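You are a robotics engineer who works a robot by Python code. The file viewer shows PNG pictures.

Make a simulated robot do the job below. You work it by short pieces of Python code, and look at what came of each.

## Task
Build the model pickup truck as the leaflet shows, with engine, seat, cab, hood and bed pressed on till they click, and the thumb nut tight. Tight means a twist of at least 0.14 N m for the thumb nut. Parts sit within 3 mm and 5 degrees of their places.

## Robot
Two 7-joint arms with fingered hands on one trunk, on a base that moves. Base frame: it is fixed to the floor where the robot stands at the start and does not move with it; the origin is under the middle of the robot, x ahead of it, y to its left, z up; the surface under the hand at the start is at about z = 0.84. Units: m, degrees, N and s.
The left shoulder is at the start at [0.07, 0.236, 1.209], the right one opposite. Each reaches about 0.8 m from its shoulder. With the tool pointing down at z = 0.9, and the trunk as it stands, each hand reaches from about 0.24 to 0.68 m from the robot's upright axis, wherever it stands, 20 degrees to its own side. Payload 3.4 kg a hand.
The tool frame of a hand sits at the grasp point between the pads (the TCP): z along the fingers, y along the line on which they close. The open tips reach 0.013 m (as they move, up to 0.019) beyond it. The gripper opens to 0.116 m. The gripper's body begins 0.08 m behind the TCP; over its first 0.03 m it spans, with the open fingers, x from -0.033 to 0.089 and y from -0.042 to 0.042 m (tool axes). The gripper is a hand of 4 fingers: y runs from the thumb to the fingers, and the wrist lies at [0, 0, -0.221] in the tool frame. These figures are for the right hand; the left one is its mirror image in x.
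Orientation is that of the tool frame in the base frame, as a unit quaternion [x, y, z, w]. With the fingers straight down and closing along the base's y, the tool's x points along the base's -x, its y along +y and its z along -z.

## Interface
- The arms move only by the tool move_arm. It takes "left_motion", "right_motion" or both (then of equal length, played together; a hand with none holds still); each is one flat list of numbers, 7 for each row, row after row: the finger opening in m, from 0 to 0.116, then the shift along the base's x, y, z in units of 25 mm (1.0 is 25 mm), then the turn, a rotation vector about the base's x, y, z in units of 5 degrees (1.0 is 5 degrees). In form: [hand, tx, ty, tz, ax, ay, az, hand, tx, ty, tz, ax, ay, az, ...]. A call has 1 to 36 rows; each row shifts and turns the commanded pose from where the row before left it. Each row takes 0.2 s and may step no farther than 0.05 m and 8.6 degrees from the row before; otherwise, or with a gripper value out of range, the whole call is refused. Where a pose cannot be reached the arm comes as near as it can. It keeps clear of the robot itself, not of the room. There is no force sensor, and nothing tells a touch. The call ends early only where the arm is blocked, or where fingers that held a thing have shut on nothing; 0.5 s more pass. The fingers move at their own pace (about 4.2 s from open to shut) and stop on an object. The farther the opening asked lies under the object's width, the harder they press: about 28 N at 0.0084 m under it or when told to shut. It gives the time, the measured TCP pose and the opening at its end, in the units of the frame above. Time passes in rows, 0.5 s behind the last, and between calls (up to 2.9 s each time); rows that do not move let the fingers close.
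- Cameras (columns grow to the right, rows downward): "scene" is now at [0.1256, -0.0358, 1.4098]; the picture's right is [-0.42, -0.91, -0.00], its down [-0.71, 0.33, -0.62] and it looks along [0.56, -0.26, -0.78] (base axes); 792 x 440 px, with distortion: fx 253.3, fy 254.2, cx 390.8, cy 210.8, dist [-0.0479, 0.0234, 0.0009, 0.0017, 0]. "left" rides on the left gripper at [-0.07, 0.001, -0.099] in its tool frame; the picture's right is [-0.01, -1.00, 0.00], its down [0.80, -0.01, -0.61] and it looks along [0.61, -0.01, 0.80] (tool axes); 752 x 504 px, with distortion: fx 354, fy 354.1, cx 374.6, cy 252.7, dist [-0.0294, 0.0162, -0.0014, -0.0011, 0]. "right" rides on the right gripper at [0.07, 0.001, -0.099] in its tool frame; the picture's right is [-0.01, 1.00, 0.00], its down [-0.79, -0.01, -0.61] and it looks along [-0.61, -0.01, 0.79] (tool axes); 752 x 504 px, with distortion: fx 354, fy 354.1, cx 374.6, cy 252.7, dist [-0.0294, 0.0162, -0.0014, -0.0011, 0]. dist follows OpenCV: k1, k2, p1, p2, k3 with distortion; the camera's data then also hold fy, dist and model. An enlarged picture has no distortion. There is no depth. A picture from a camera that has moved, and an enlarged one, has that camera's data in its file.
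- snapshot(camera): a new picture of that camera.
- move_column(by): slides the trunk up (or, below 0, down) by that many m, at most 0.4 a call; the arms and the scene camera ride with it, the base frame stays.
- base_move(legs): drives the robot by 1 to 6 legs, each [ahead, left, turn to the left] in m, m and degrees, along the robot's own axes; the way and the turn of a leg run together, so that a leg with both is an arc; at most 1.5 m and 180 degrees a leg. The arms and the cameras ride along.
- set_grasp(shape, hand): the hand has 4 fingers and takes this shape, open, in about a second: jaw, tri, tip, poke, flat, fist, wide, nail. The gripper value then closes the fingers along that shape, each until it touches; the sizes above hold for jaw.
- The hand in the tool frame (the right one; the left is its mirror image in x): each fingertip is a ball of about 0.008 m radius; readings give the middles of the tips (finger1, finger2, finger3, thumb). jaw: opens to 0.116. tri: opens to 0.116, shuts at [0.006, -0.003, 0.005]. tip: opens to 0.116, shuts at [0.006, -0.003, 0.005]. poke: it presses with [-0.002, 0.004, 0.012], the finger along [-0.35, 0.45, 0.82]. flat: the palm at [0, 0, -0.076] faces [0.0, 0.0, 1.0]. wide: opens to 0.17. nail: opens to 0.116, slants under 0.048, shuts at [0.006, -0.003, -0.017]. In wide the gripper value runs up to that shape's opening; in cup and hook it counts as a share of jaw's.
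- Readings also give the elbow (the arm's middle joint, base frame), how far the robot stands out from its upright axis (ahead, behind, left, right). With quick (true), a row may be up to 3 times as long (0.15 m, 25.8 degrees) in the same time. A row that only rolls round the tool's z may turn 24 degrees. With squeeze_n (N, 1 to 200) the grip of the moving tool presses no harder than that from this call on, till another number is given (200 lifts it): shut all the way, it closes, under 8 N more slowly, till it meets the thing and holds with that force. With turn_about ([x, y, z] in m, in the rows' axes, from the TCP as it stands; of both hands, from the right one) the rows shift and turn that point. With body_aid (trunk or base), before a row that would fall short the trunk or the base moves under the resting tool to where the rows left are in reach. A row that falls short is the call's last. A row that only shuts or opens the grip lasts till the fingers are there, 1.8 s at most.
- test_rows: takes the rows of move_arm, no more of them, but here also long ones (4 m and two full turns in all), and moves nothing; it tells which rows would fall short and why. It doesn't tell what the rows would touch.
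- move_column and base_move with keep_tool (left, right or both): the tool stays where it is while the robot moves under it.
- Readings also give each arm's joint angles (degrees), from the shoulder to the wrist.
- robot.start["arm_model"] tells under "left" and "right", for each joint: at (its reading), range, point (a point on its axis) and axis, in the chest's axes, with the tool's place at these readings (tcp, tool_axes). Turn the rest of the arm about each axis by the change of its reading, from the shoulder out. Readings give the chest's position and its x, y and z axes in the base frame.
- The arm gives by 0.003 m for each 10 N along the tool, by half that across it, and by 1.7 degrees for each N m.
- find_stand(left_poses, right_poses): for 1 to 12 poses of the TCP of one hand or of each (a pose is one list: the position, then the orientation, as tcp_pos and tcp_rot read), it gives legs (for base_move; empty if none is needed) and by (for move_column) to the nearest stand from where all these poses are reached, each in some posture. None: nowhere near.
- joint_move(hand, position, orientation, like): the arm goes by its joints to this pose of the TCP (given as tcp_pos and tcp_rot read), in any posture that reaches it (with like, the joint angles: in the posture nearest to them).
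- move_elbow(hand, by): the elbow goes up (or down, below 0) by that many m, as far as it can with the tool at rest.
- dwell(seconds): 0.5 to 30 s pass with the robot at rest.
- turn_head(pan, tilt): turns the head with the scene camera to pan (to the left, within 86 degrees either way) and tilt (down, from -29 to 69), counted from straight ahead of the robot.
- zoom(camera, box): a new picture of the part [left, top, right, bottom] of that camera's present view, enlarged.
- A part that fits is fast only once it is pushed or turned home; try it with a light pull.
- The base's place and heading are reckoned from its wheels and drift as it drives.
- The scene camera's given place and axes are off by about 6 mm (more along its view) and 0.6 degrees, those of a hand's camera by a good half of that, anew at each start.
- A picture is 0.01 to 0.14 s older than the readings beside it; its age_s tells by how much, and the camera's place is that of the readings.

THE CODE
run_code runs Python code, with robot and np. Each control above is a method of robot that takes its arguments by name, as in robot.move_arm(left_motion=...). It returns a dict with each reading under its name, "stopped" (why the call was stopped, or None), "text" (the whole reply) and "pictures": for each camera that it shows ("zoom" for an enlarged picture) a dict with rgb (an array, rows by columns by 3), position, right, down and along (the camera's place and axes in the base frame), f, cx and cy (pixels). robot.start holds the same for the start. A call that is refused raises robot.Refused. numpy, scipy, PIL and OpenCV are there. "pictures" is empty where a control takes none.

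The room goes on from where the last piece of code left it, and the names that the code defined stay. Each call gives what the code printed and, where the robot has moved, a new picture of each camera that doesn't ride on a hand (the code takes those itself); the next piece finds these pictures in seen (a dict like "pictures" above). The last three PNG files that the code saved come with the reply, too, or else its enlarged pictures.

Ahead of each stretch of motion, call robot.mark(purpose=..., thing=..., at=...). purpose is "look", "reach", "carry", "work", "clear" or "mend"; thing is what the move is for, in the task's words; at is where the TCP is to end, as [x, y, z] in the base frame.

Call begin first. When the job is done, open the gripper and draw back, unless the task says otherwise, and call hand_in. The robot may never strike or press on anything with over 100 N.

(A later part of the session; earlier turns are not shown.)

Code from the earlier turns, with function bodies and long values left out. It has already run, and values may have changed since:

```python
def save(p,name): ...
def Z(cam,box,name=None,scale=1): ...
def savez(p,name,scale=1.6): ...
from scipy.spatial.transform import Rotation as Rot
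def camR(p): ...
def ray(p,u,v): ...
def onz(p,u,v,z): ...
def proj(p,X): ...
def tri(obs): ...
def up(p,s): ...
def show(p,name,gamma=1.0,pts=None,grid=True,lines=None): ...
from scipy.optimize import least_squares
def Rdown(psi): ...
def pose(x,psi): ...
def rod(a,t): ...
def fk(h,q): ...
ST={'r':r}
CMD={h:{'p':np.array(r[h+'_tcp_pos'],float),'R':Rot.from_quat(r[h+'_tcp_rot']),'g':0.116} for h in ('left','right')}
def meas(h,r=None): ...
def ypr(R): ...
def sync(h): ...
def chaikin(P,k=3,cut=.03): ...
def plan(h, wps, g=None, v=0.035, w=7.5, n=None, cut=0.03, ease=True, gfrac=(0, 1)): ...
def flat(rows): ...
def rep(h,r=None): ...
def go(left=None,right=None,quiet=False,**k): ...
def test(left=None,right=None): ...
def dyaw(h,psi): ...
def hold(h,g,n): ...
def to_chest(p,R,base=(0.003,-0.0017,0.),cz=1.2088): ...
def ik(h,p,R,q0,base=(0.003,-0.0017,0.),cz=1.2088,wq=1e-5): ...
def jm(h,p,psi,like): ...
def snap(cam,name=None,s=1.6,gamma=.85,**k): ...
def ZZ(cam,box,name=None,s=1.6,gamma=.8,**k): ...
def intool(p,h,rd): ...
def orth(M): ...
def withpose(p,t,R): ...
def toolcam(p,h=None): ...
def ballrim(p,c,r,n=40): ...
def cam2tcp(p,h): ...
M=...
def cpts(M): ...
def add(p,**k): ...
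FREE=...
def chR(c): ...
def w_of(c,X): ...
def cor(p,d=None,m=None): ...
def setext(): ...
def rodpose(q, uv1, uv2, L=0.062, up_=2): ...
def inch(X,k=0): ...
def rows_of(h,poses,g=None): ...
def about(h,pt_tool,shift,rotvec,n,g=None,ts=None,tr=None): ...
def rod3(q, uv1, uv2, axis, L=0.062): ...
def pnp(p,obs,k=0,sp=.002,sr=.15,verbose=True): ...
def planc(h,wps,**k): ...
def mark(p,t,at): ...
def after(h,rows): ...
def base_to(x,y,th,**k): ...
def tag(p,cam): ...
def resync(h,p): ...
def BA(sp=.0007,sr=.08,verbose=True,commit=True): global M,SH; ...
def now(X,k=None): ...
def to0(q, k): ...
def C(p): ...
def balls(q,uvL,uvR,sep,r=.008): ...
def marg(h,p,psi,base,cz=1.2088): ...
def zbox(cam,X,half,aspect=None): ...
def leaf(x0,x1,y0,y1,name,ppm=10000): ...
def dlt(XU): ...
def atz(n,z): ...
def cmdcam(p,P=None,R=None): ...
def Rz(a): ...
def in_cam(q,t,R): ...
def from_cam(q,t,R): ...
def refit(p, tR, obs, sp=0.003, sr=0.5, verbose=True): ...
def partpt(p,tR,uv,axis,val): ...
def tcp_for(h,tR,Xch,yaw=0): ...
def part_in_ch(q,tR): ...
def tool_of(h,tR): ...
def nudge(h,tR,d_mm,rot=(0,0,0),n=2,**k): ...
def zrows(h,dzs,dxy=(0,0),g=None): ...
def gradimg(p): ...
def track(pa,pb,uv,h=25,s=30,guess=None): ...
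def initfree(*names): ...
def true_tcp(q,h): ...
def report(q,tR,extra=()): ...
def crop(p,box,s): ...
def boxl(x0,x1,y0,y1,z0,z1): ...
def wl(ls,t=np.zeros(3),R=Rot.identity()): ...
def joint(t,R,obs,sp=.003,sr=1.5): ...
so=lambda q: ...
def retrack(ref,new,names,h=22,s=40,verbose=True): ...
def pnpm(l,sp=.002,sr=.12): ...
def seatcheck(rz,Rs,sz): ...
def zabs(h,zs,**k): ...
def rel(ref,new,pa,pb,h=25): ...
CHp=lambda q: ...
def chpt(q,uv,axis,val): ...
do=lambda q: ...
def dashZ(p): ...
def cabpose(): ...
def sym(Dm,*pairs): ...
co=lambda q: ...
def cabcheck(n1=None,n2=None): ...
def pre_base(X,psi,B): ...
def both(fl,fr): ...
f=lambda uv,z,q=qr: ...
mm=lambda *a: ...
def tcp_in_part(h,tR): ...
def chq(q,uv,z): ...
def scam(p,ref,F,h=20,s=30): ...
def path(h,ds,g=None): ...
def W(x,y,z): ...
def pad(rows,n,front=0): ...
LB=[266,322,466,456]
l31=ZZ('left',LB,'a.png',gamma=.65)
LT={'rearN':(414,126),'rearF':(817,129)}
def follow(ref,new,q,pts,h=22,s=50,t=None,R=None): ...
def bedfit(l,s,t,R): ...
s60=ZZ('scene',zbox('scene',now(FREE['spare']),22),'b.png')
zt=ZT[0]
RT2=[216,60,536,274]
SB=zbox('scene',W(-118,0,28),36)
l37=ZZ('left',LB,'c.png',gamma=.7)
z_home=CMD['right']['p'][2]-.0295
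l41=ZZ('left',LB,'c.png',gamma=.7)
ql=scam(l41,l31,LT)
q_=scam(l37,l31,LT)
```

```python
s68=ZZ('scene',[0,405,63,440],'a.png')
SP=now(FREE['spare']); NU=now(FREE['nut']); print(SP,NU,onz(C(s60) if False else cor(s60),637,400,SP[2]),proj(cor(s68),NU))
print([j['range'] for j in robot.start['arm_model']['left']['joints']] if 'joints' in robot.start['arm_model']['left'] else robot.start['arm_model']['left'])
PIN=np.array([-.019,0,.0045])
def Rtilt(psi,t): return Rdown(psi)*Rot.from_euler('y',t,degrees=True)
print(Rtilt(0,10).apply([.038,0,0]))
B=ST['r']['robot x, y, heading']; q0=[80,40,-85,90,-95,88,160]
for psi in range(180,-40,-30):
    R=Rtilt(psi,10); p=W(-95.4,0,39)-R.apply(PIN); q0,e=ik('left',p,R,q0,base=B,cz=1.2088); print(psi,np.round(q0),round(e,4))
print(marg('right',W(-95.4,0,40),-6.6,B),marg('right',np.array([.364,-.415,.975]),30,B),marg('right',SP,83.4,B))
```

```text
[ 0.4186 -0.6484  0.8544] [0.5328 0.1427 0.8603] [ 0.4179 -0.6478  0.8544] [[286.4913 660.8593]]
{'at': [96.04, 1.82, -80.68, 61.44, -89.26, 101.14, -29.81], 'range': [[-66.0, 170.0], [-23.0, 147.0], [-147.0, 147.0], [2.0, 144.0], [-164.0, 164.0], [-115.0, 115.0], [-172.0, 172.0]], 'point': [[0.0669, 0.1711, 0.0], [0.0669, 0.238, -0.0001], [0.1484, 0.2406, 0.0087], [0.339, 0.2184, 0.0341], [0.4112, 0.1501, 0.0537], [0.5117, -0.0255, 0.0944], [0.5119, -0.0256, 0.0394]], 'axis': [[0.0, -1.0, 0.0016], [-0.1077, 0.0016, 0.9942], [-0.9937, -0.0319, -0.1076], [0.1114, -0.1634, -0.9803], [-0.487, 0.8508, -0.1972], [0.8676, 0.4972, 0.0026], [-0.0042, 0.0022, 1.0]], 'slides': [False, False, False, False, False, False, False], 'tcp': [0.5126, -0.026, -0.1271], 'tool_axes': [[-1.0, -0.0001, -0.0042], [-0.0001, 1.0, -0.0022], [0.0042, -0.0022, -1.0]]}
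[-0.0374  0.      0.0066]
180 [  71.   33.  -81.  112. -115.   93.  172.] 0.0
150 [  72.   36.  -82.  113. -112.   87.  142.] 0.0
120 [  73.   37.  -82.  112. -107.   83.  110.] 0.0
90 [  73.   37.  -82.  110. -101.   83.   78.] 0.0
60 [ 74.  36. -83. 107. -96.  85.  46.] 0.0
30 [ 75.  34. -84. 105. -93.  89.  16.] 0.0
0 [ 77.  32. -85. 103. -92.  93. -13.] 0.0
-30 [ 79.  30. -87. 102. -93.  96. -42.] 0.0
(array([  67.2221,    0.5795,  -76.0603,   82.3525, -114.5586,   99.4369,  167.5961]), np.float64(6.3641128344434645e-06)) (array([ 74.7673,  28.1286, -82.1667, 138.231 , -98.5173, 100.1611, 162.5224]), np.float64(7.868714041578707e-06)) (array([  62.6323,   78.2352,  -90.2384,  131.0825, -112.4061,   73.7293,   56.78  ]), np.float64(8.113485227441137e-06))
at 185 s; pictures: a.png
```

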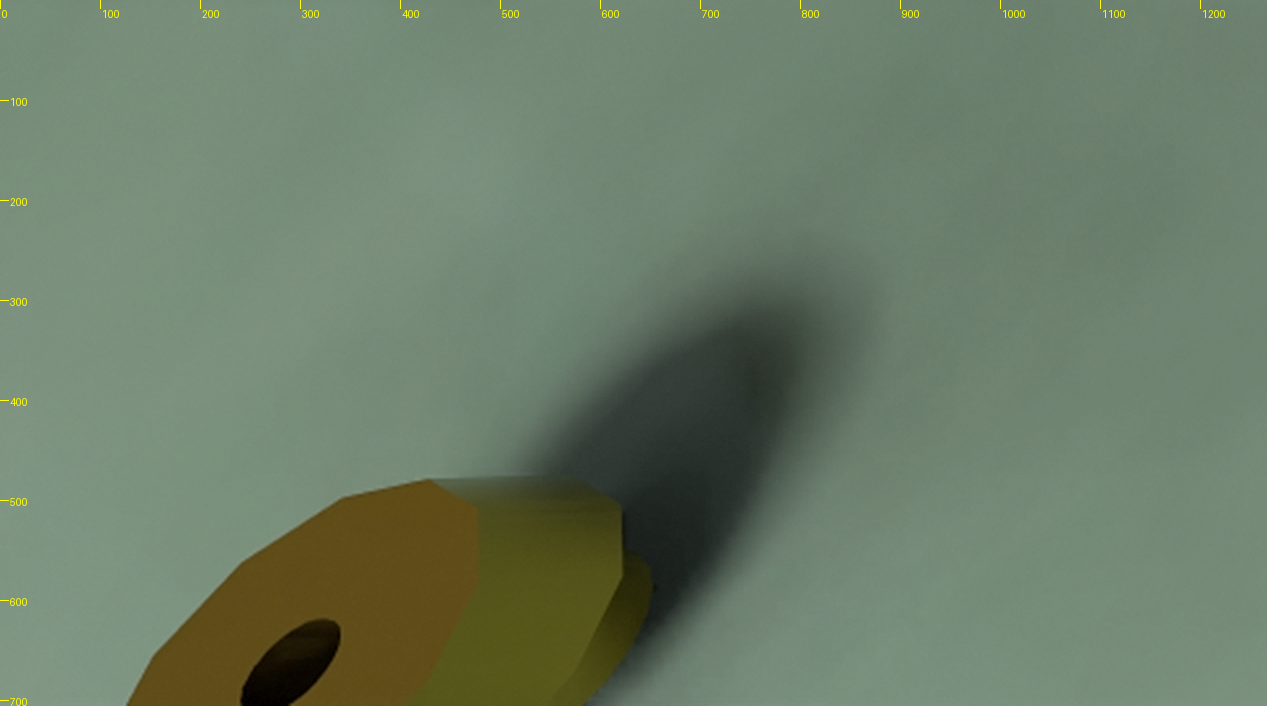

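```python
pr=CMD['right']['p'].copy(); Ts=np.array([.4195,-.648,.856])
rr=planc('right',[(pr+[0,0,.075],0),(np.r_[.43,-.60,.985],0),(Ts+[0,0,.08],0),(Ts+[0,0,.036],0),Rdown(173.4)],g=.044,v=.04,gfrac=(.07,1))
b=pr+np.cumsum(rr[:,1:4],0)*.025; print(np.c_[(inch(b,4)*1e3).round(0),rr[:,0]])
mark('reach','spare wheel',Ts)
go(right=rr)
r55=ZZ('right',[246,80,506,254],'a.png'); SPB=zbox('scene',SP,30); s69=ZZ('scene',SPB,'b.png'); s70=ZZ('scene',SB,'c.png',gamma=.7); l42=ZZ('left',LB)
```

```text
[[-135.      -1.      54.       0.016]
 [-134.      -2.      82.       0.044]
 [-111.      -7.     110.       0.044]
 [ -73.     -16.     112.       0.044]
 [ -35.     -25.     111.       0.044]
 [   3.     -34.     109.       0.044]
 [  41.     -43.     107.       0.044]
 [  79.     -52.     105.       0.044]
 [ 117.     -61.     103.       0.044]
 [ 155.     -70.     100.       0.044]
 [ 193.     -78.      94.       0.044]
 [ 227.     -84.      77.       0.044]
 [ 251.     -87.      46.       0.044]
 [ 255.     -87.      18.       0.044]
 [ 255.     -87.       5.       0.044]]
right t 189.0 pos [ 0.4196 -0.6475  0.8909] err mm [ 0.1  0.5 -1.1] ypr [173.23   0.35  -0.09] cmd [173.4   0.   -0. ] w 0.044 q [65.7, 80.8, -86.3, 135.3, -107.3, 78.9, -33.2]
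at 189 s; pictures: scene, a.png, b.png, c.png
```

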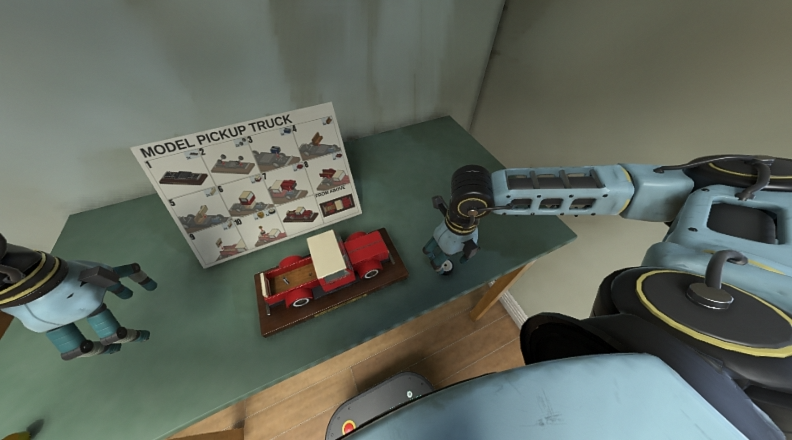

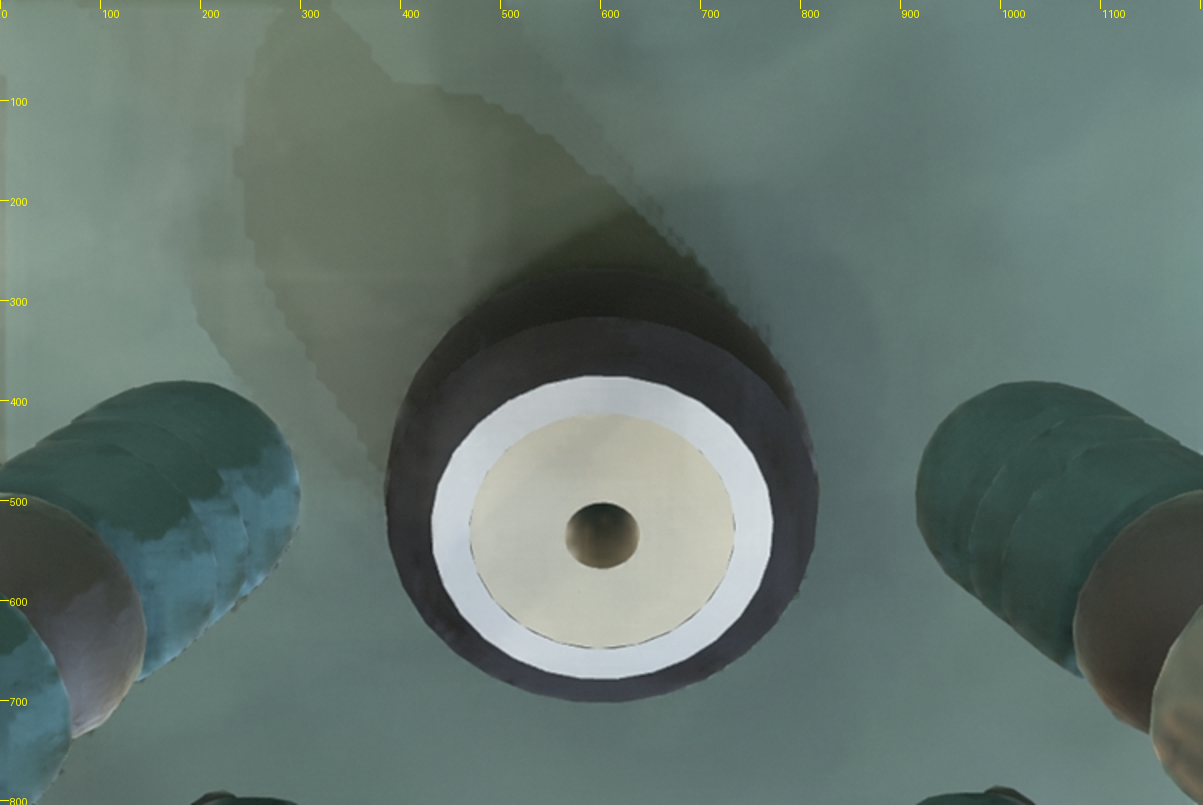

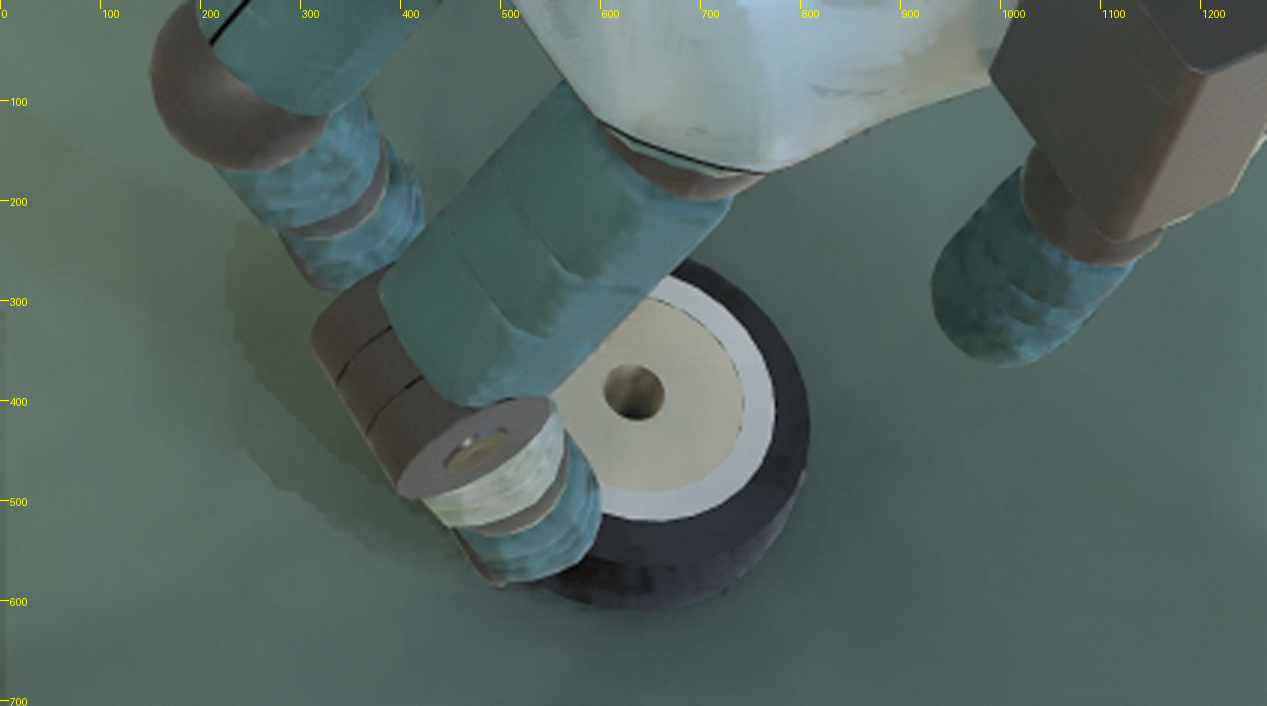

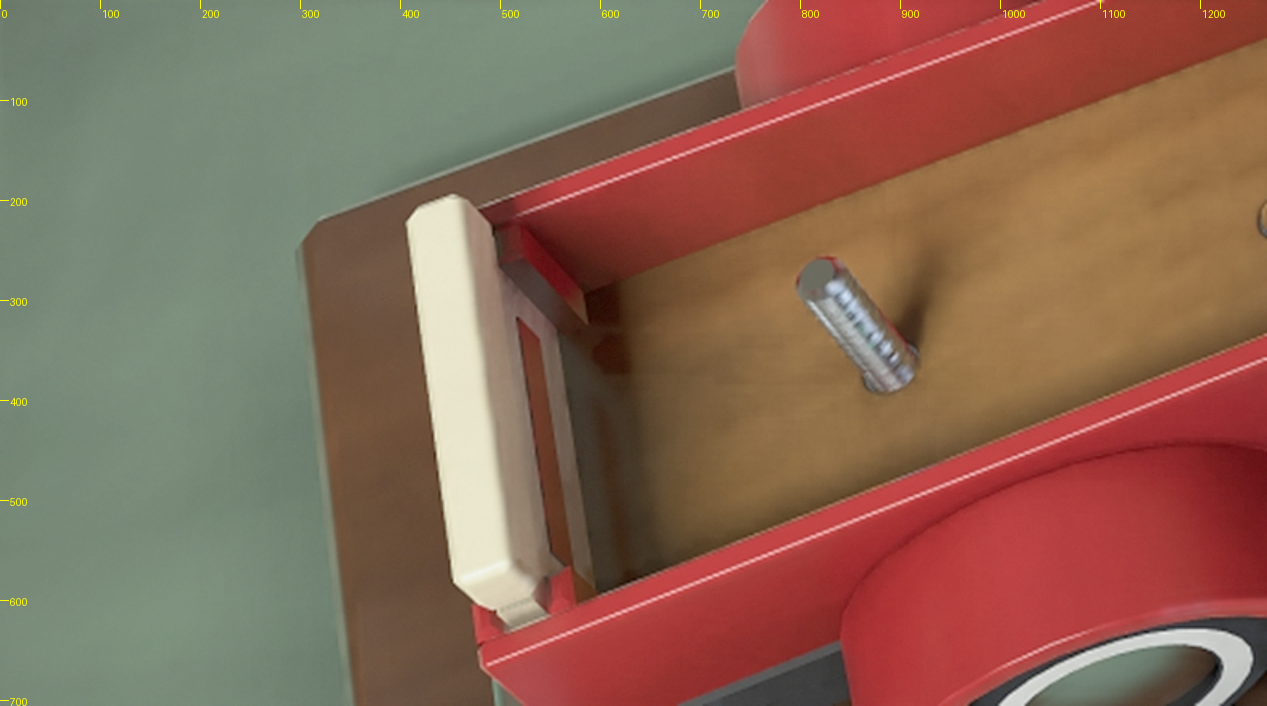

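```python
X,e=tri([(cor(r55),602.5,536),(cor(s69),634,392)]); print(X,e,X[2]-zt)
q=cmdcam(r55,CMD['right']['p']-[0,0,.001],CMD['right']['R']); h=.016
c0=onz(q,602.5,536,zt+h); print(c0,CMD['right']['p'])
tR=in_cam(q,c0-[0,0,h],Rz(173.4))
for nm,uv,ax,v in (('ring',(431,522),2,h),('ring',(773,522),2,h),('ring',(602,376),2,h),('ring',(602,679),2,h),('hole',(565,536),2,h),('hole',(640,536),2,h),('tyre',(385,495),2,h-.002),('tyre',(819,495),2,h-.002),('shoulder',(602,317),0,-.021),('lower shoulder',(602,268),0,-.021),('far',(602,703),0,.021)):
    print(nm,(partpt(r55,tR,uv,ax,v)*1e3).round(2))
```

```text
[ 0.4174 -0.6478  0.8554] [0.0003102720124388795, 0.000310272012438777] 0.016395960944093013
[ 0.4178 -0.6479  0.855 ] [ 0.4195 -0.648   0.892 ]
ring [ -1.56 -16.01  16.  ]
ring [-1.38 15.94 16.  ]
ring [-15.83  -0.04  16.  ]
ring [16.08 -0.05 16.  ]
hole [-0.02 -3.52 16.  ]
hole [ 0.02  3.52 16.  ]
tyre [ -3.34 -20.35  14.  ]
tyre [-3.11 20.32 14.  ]
shoulder [-21.    -0.04  15.56]
lower shoulder [-21.     0.06   3.68]
far [21.   -0.03 13.07]
at 189 s; pictures: none, as the robot has not moved
```

```python
Ts=np.r_[c0[:2],.857]; mark('reach','spare wheel',Ts)
rr=planc('right',[(Ts+[0,0,.016],0),(Ts,0)],g=.035,v=.012,cut=.006)
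go(right=rr)
RS=[226,110,526,311]; r56=ZZ('right',RS,'a.png')
```

```text
right t 190.5 pos [ 0.4169 -0.6467  0.8579] err mm [-0.9  1.2  0.9] ypr [173.23   0.35  -0.09] cmd [173.4   0.   -0. ] w 0.0346 q [61.7, 78.8, -88.9, 132.5, -112.5, 74.8, -32.5]
at 190 s; pictures: scene, a.png
```

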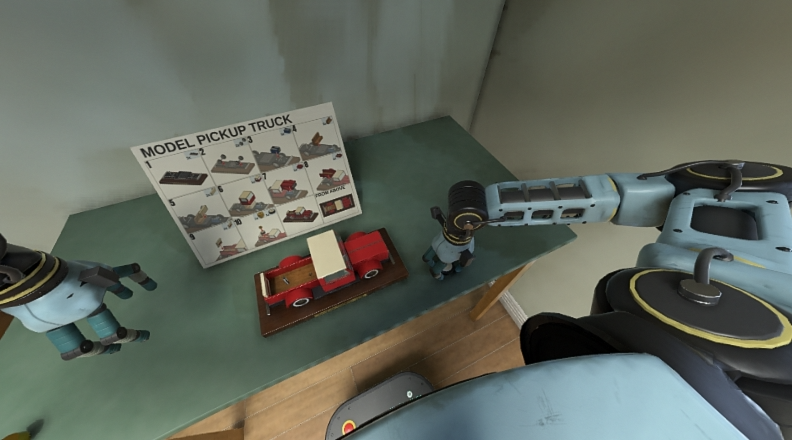

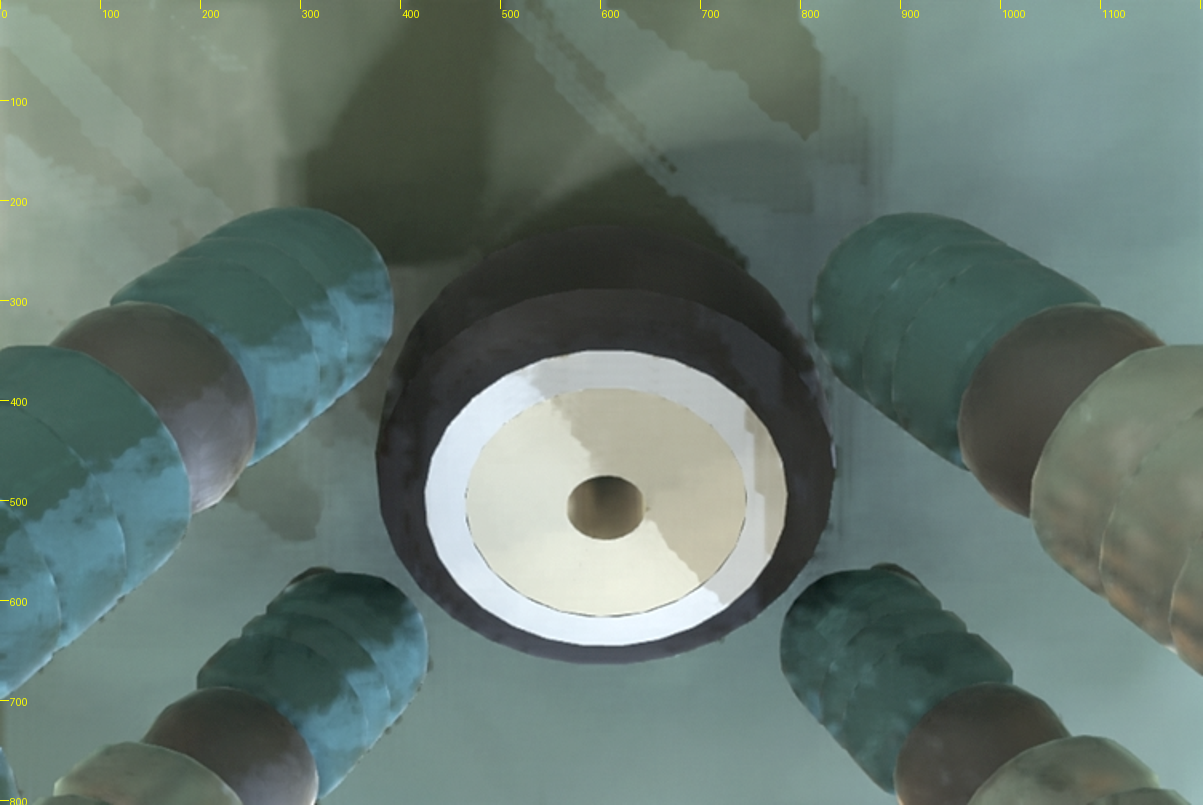

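```python
def circfit(q,ext,r,X0,n=(0,0,1)):
    # ext=(umin,umax,vmin,vmax) of a circle with normal n
    n=np.array(n,float); a=np.cross(n,[0,1,0.]); a/=np.linalg.norm(a); b=np.cross(n,a); th=np.linspace(0,2*np.pi,361)[:,None]
    def f(X):
        u=proj(q,X+r*(a*np.cos(th)+b*np.sin(th))); return np.array([u[:,0].min(),u[:,0].max(),u[:,1].min(),u[:,1].max()])-ext
    s=least_squares(f,np.array(X0,float),x_scale=1e-3,diff_step=None); return s.x,s.fun.round(1)
X,e=circfit(toolcam(r56),(425,788,350,646),.016,[0,0,.002]); print(X*1e3,e,ST['r']['right_fingertips'])
if X[2]<.003:
    go(right=hold('right',.012,2),squeeze_n=12)
    r57=ZZ('right',RS,'a.png'); s71=ZZ('scene',SPB,'b.png'); print(ST['r']['right_fingertips'])
```

```text
[0.2079 0.1736 2.1309] [ 0.4 -0.4 -0.4  0.5] [[0.0191, 0.0253, 0.0038], [-0.0188, 0.0253, 0.0049], [-0.0183, -0.0263, 0.0056], [0.0193, -0.0264, 0.0052]]
right t 191.7 pos [ 0.4156 -0.6481  0.8569] err mm [-2.2 -0.2 -0.1] ypr [173.23   0.36  -0.21] cmd [173.4   0.   -0. ] w 0.024 q [61.6, 78.9, -89.0, 132.6, -112.7, 74.6, -32.5]
[[0.0191, 0.0178, 0.0029], [-0.0187, 0.0179, 0.0037], [-0.019, -0.0166, 0.0039], [0.0188, -0.0179, 0.0044]]
at 192 s; pictures: scene, a.png, b.png
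```

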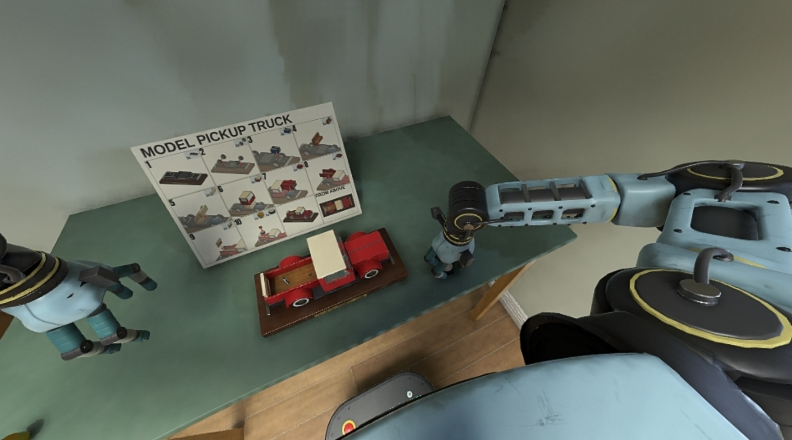

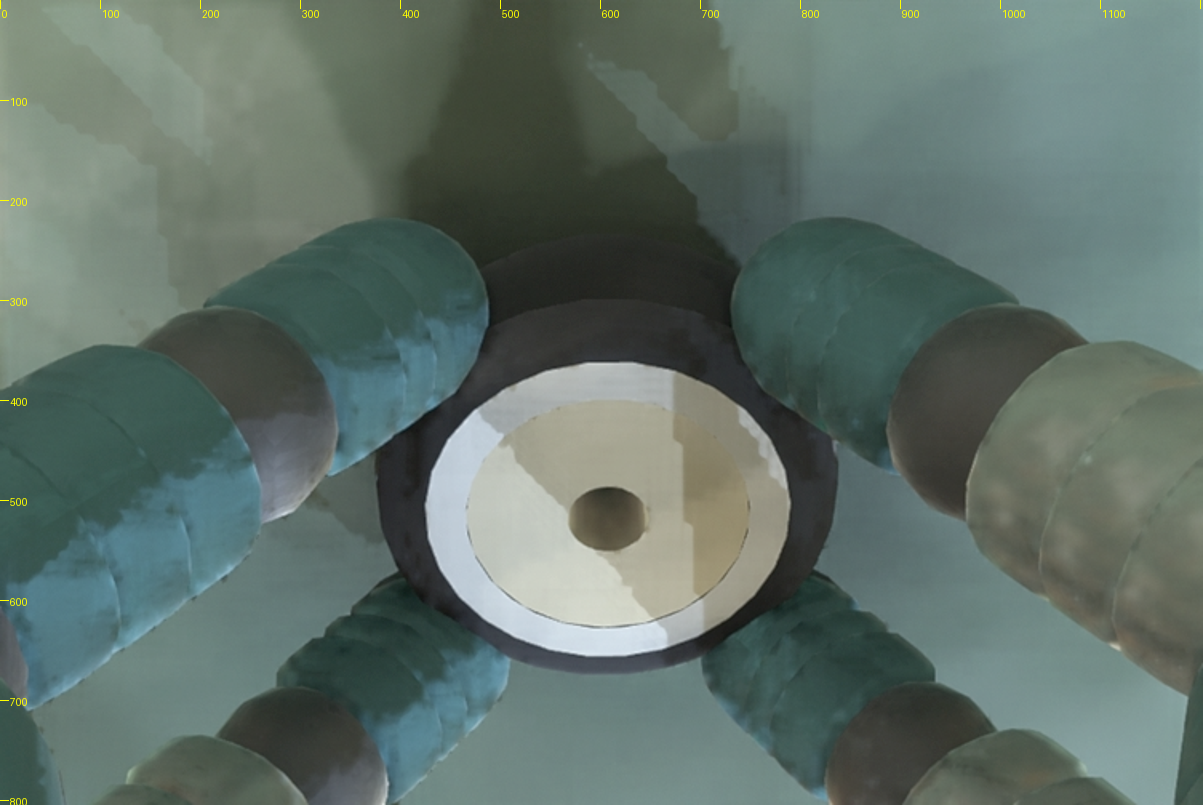

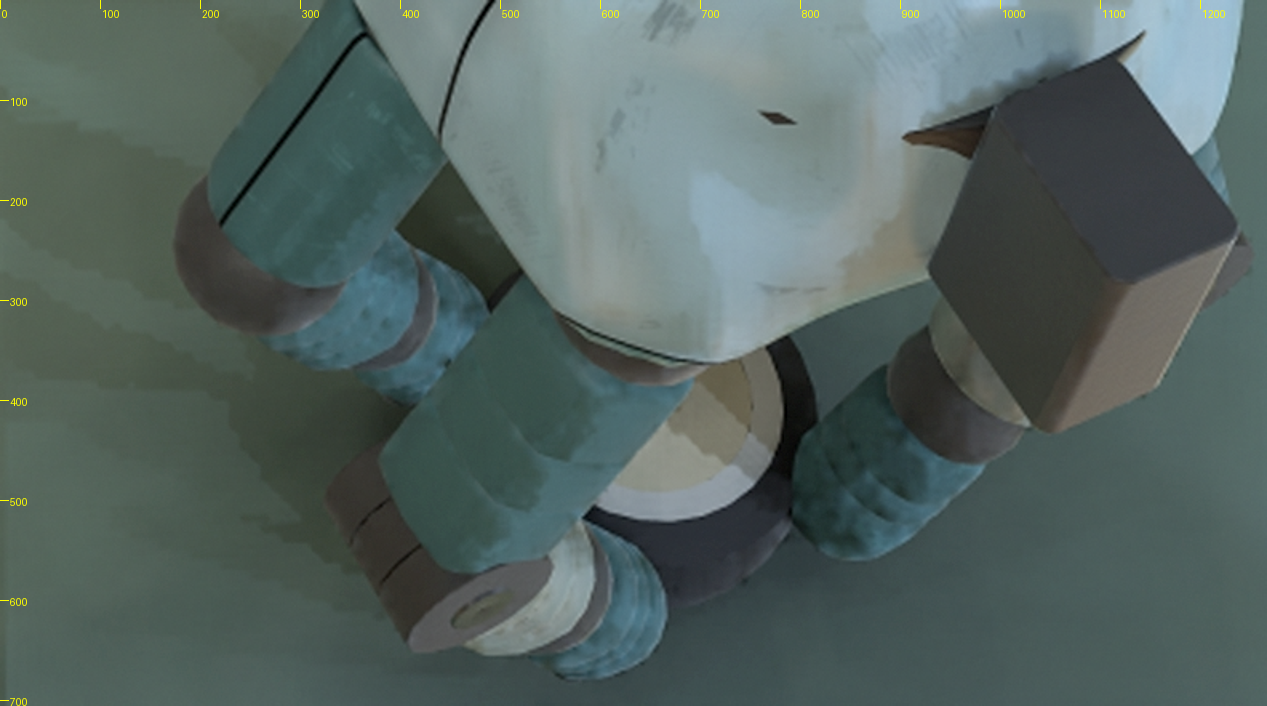

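```python
Xw,e=circfit(toolcam(r57),(426,791,362,657),.016,[0,0,.002]); print(Xw*1e3,e)
Rw=Rdown(173.48); Pw=W(M['studx']*1e3,0,39+16)-Rw.apply(Xw)
pr=CMD['right']['p'].copy()
rr=planc('right',[(pr+[0,0,.05],0),(W(150,-60,108),0),(W(-90,-2,112),0),(Pw,0),Rw],v=.035,cut=.02)
b=pr+np.cumsum(rr[:,1:4],0)*.025; print((inch(b,4)*1e3).round(0).tolist())
mark('carry','spare wheel',W(-95.4,0,38))
go(right=rr)
RS2=[206,60,546,288]; r58=ZZ('right',RS2,'a.png',gamma=.7); s72=ZZ('scene',SB,'b.png',gamma=.7); l43=ZZ('left',LB,'c.png',gamma=.7)
```

```text
[-0.2802  0.3379  1.0579] [ 0.6 -0.6 -0.7  0.8]
[[255.0, -89.0, -19.0], [253.0, -88.0, 5.0], [237.0, -84.0, 33.0], [213.0, -77.0, 56.0], [187.0, -70.0, 77.0], [160.0, -63.0, 96.0], [130.0, -55.0, 106.0], [97.0, -47.0, 109.0], [64.0, -39.0, 109.0], [32.0, -31.0, 110.0], [-1.0, -24.0, 111.0], [-34.0, -16.0, 111.0], [-66.0, -8.0, 109.0], [-91.0, -1.0, 91.0], [-95.0, -0.0, 67.0], [-96.0, 0.0, 56.0]]
right t 195.9 pos [ 0.5443 -0.3088  0.9411] err mm [-1.8  0.6 -1.9] ypr [173.23   0.36  -0.32] cmd [173.48   0.    -0.  ] w 0.0245 q [80.7, 2.5, -87.8, 84.4, -99.3, 91.1, -7.6]
at 196 s; pictures: scene, a.png, b.png, c.png
```

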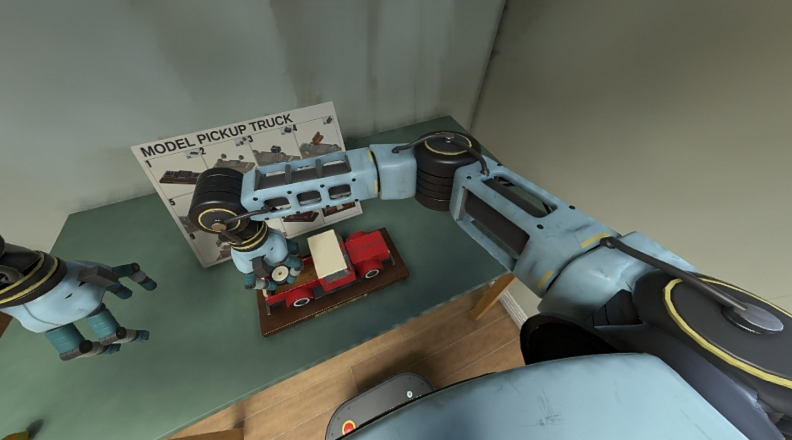

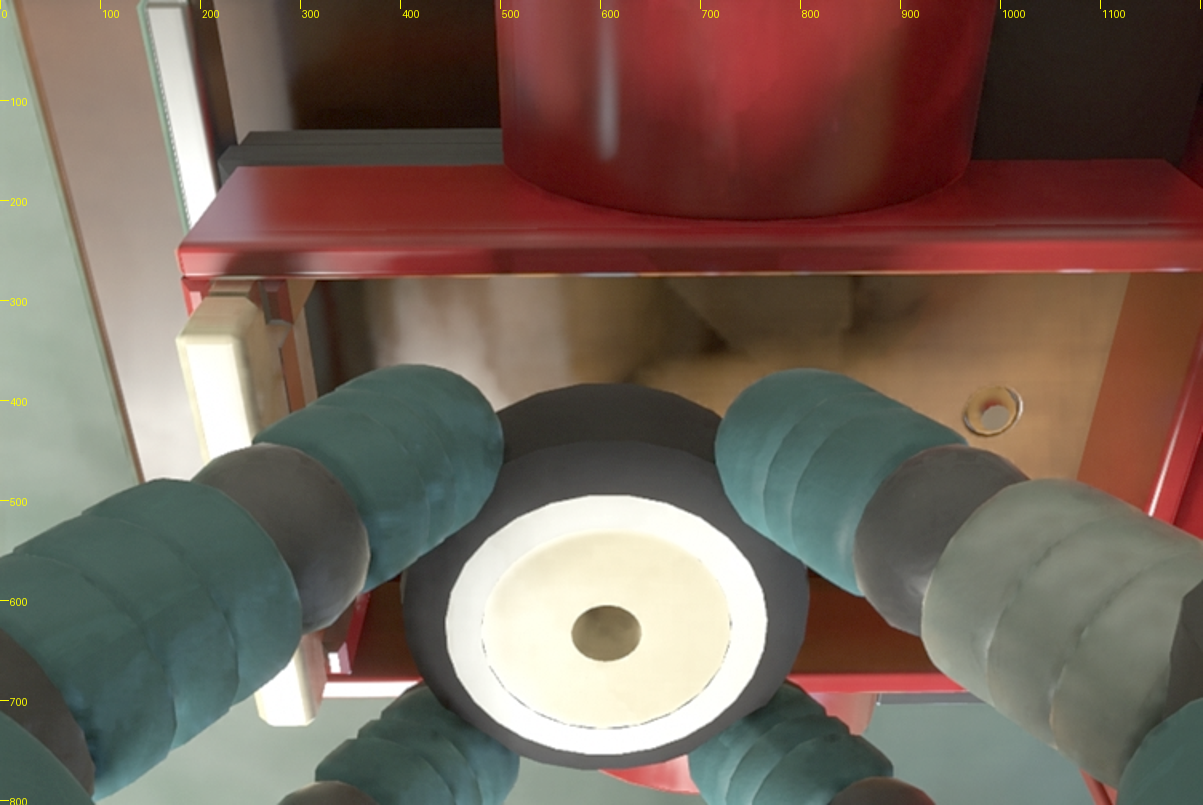

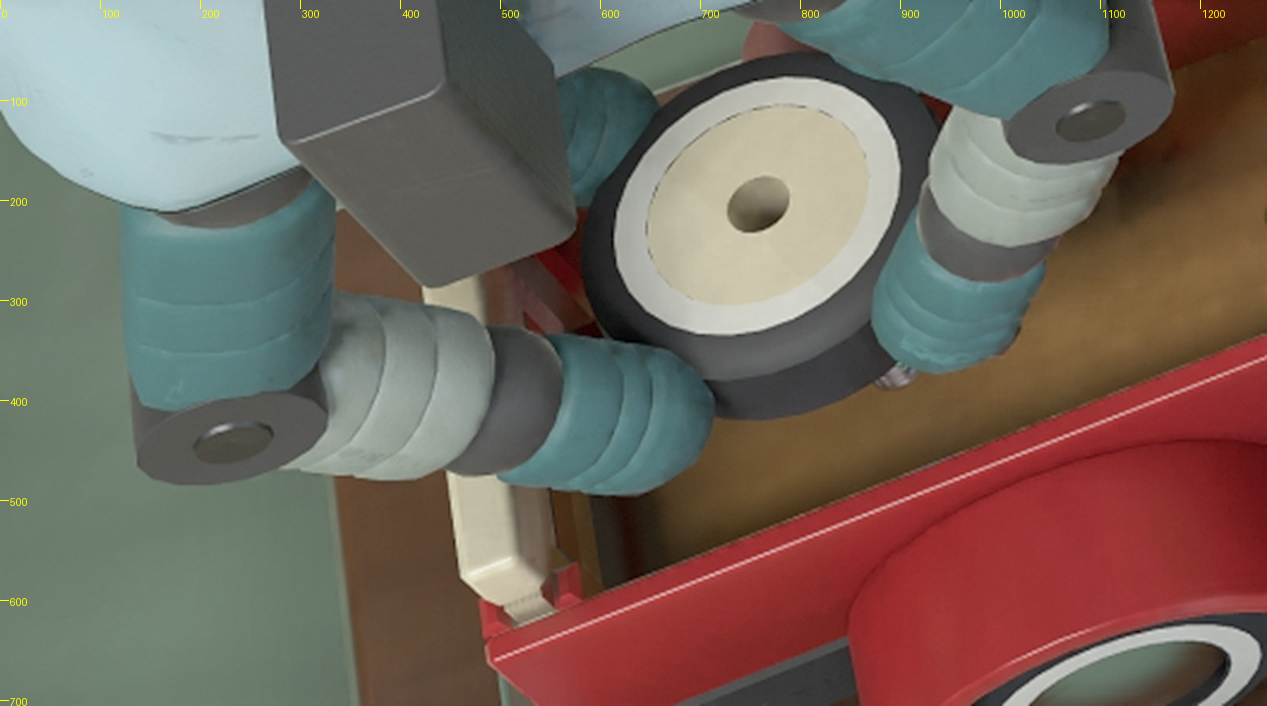

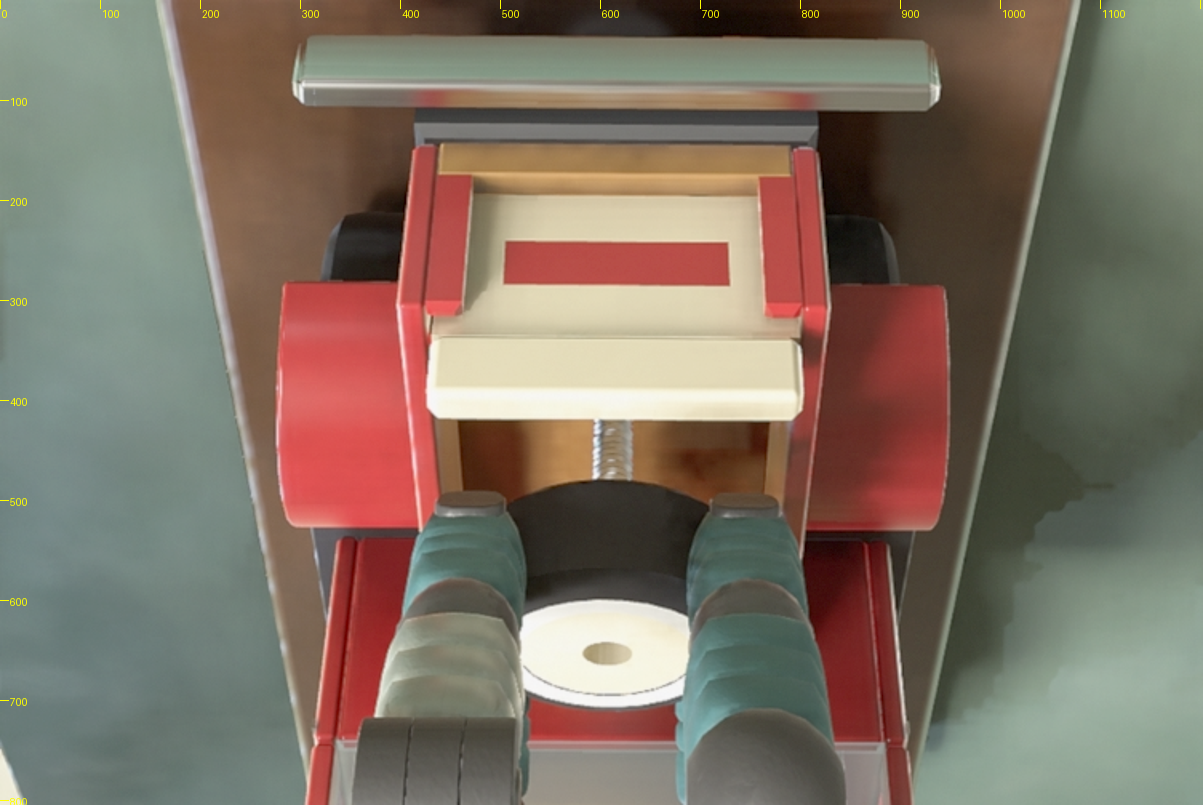

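```python
q70=pnpm([(s70,{'stud':(817.5,275)})])[0]
ST2={}
for uv,z in (((483,667),27.6),((843,650),0),((1100,3),28),((507,562),40)): ST2[chq(q70,uv,z)]=uv
ST2.pop(list(ST2)[2])
qs=scam(s72,s70,ST2)
q41=pnpm([(l41,{'stud':(612.5,519.5),'rearN':(416.4,121.7),'rearF':(819.3,124.8)})])[0]
LT2={chq(q41,uv,z):uv for uv,z in (((416.4,121.7),-1.56),((819.3,124.8),-1.56),((300,91),-3),((934,94),-3))}
ql=scam(l43,l41,LT2)
qr=pnpm([(r58,{'bedpin':(996,416),'rearF':(222,157),tuple(mm(-139.7,29.9,0)):(238,167),tuple(mm(-29.6,29.9,0)):(1165,159)})])[0]
for o in ([(qs,758,204),(ql,607,653.5)],[(qs,758,204),(ql,607,653.5),(qr,606.5,633)]):
    X,e=tri(o); print(inch(X,4)*1e3,np.round(e,5))
print(inch(circfit(qr,(446,767,495,754),.016,X)[0],4)*1e3)
```

```text
pnp [0.17 0.18 0.13] [ 0.01 -0.01  0.  ] res [-0. -0.]
[ 6.9 -4.5] 0.97;[ 7.3 -4.1] 0.98;[ 7.1 -4.9] 0.89;
pnp [ 0.22  0.12 -0.04] [ 0.01 -0.01  0.  ] res [-0.1  0.  -0.1 -0.   0.1  0. ]

pnp [ 0.48 -1.11 -1.31] [ 0.04 -0.01  0.02] res [ 0.6 -1.2 -0.9  0.2  0.4  0.9]
[-1.2  0. ] 0.99;[-1.3  0. ] 0.97;[-1.3  0.1] 0.98;[-1.1  0. ] 0.98;
pnp [ 0.22 -1.41 -0.86] [-0.   -0.    0.01] res [ 0.1  0.1 -0.   0.   0.2  0.  -0.3 -0.1]

pnp [ 0.35  0.89 -0.13] [0.09 0.05 0.13] res [ 3.3  1.7 -1.9  3.1  1.8 -3.2 -3.  -1.4]
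[-96.5379  -0.3939  54.1082] [0. 0.]
[-96.5956  -0.38    54.1031] [0.0001 0.     0.0001]
[-96.6564  -0.672   53.9865]
at 196 s; pictures: none, as the robot has not moved
```

```python
go(right=path('right',[(1.1,.25,-1.2),(1.1,.25,-3),(1.1,.25,-5.5),(1.1,.25,-9)]))
r59=ZZ('right',RS2,'a.png',gamma=.7); s73=ZZ('scene',SB,'b.png',gamma=.7); l44=ZZ('left',LB,'c.png',gamma=.7)
```

```text
right t 197.1 pos [ 0.5449 -0.3096  0.9332] err mm [-1.3  1.  -0.8] ypr [173.23   0.36  -0.32] cmd [173.48   0.    -0.  ] w 0.0245 q [80.0, 2.7, -88.5, 84.2, -99.9, 90.2, -7.9]
at 197 s; pictures: scene, a.png, b.png, c.png
```

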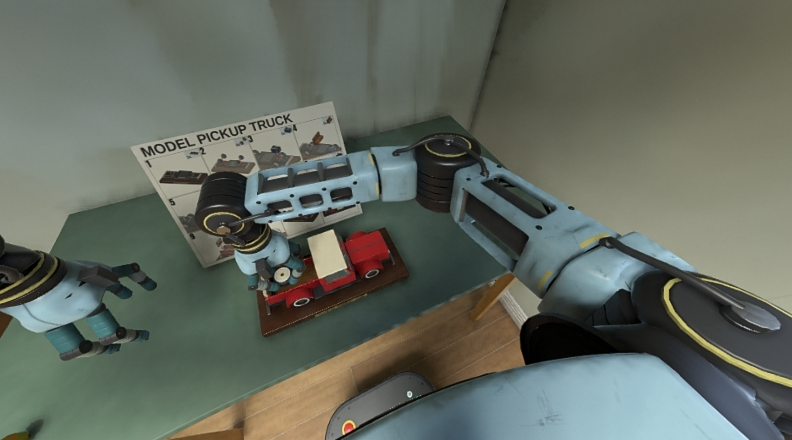

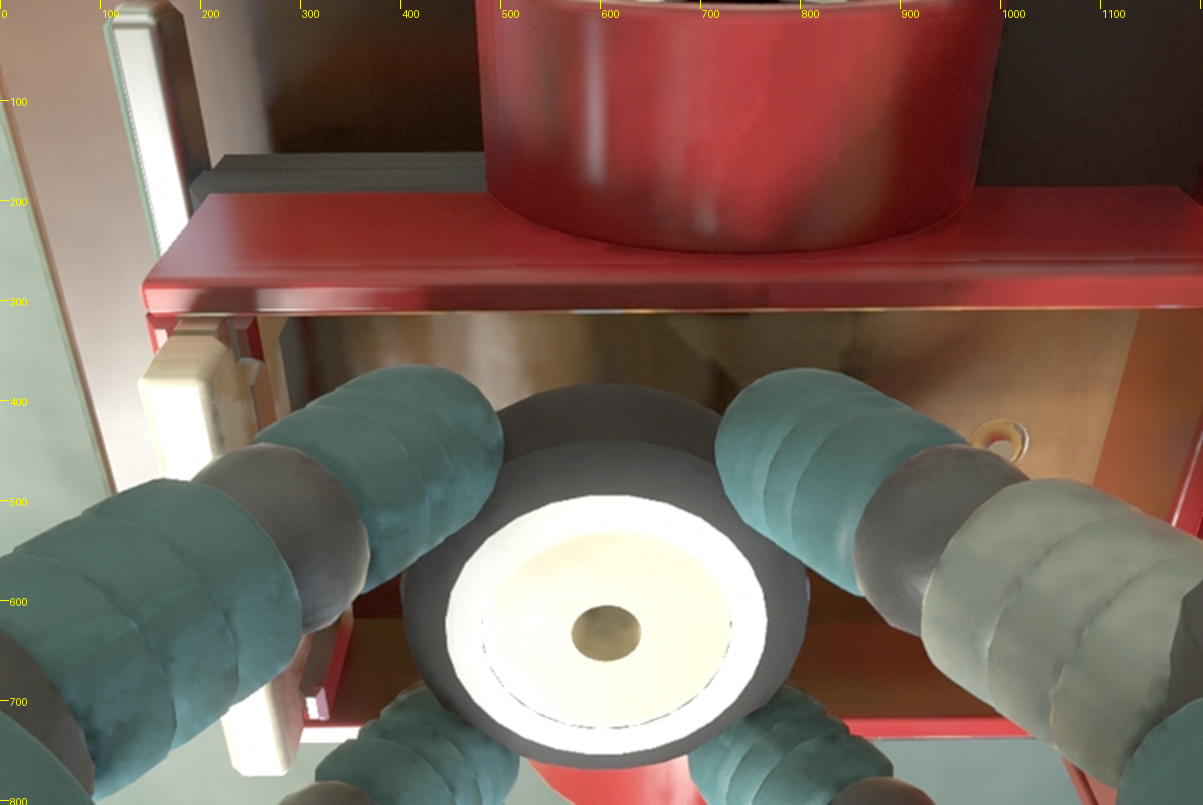

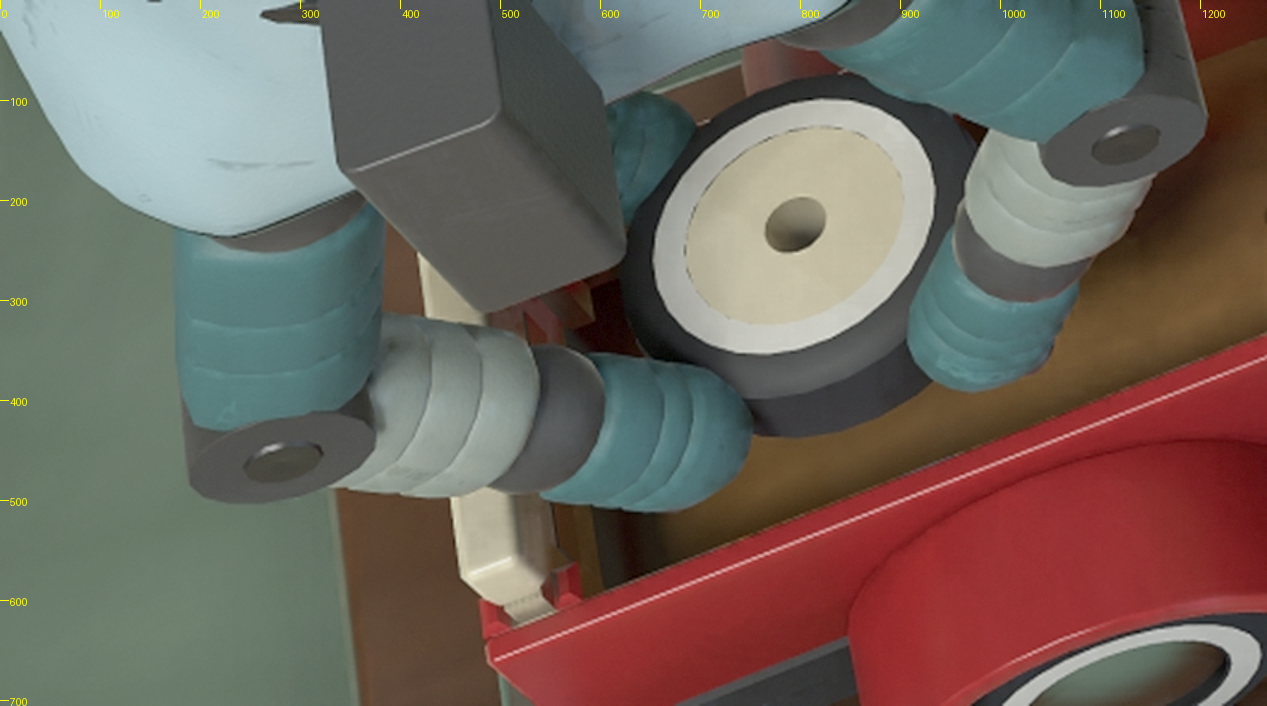

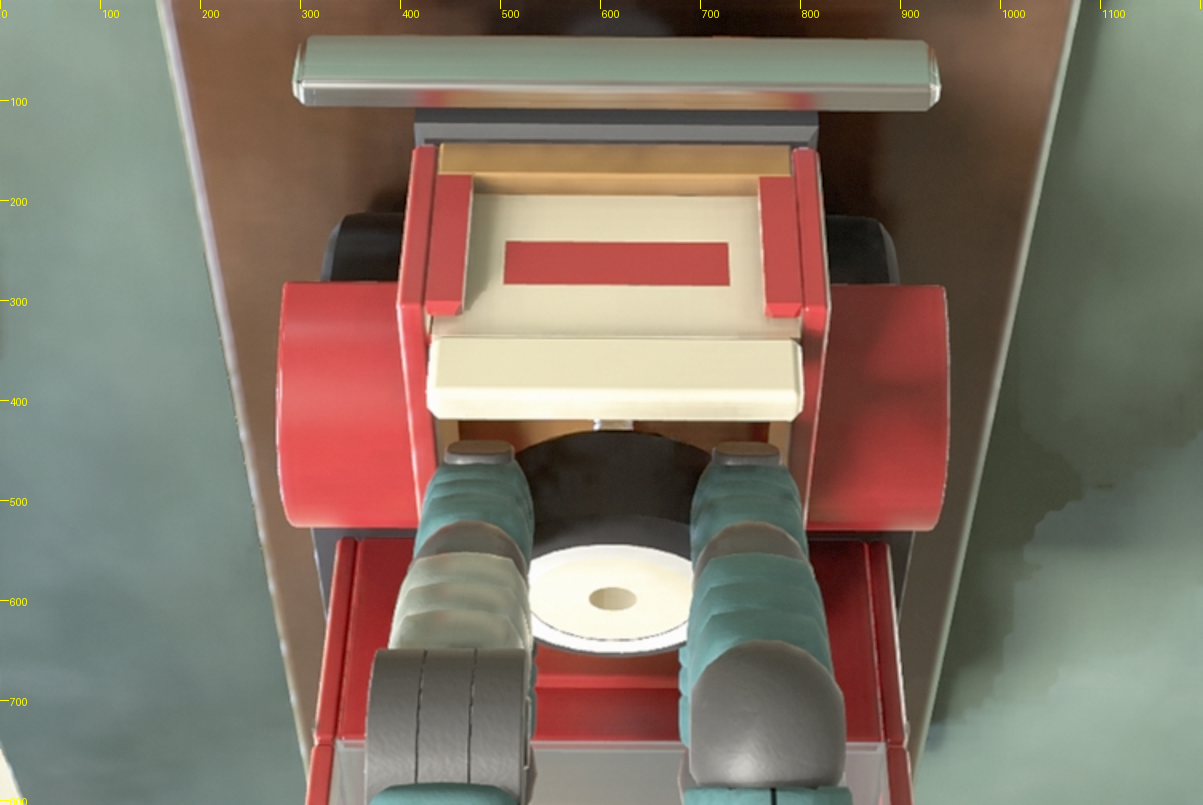

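```python
qs=scam(s73,s70,ST2); ql=scam(l44,l41,LT2); X,e=tri([(qs,795.5,224),(ql,612.5,598.5)]); Xc=inch(X,4)*1e3; print(Xc)
assert Xc[2]<47
go(right=path('right',[(0,0,-3),(0,0,-6.5),(0,0,-9)]))
mark('clear','spare wheel',CMD['right']['p'])
go(right=hold('right',.030,1))
r60=ZZ('right',RS2,'a.png',gamma=.7); s74=ZZ('scene',SB,'b.png',gamma=.7); l45=ZZ('left',LB,'c.png',gamma=.7)
```

```text
[ 7.1 -4.5] 0.97;[ 7.5 -4.2] 0.97;[ 7.1 -4.9] 0.89;
pnp [ 0.22  0.11 -0.05] [ 0.01 -0.01  0.  ] res [-0.1  0.1 -0.1 -0.   0.2 -0. ]
[-1.2  0.1] 0.99;[-1.2  0.1] 0.97;[-1.2  0.2] 0.99;[-1.   0.1] 0.98;
pnp [ 0.21 -1.43 -0.83] [-0.    0.    0.01] res [ 0.1  0.1 -0.  -0.   0.2  0.  -0.3 -0. ]
[-94.9413   0.3045  45.551 ]
right t 198.1 pos [ 0.5451 -0.3102  0.9238] err mm [-1.1  0.4 -1.2] ypr [173.23   0.36  -0.32] cmd [173.48   0.    -0.  ] w 0.0246 q [79.2, 2.7, -89.3, 83.9, -100.6, 89.3, -8.1]
right t 199.0 pos [ 0.5449 -0.3104  0.9233] err mm [-1.3  0.2 -1.7] ypr [173.23   0.36  -0.32] cmd [173.48   0.    -0.  ] w 0.0284 q [79.1, 2.8, -89.3, 84.0, -100.7, 89.2, -8.1]
at 199 s; pictures: scene, a.png, b.png, c.png
```

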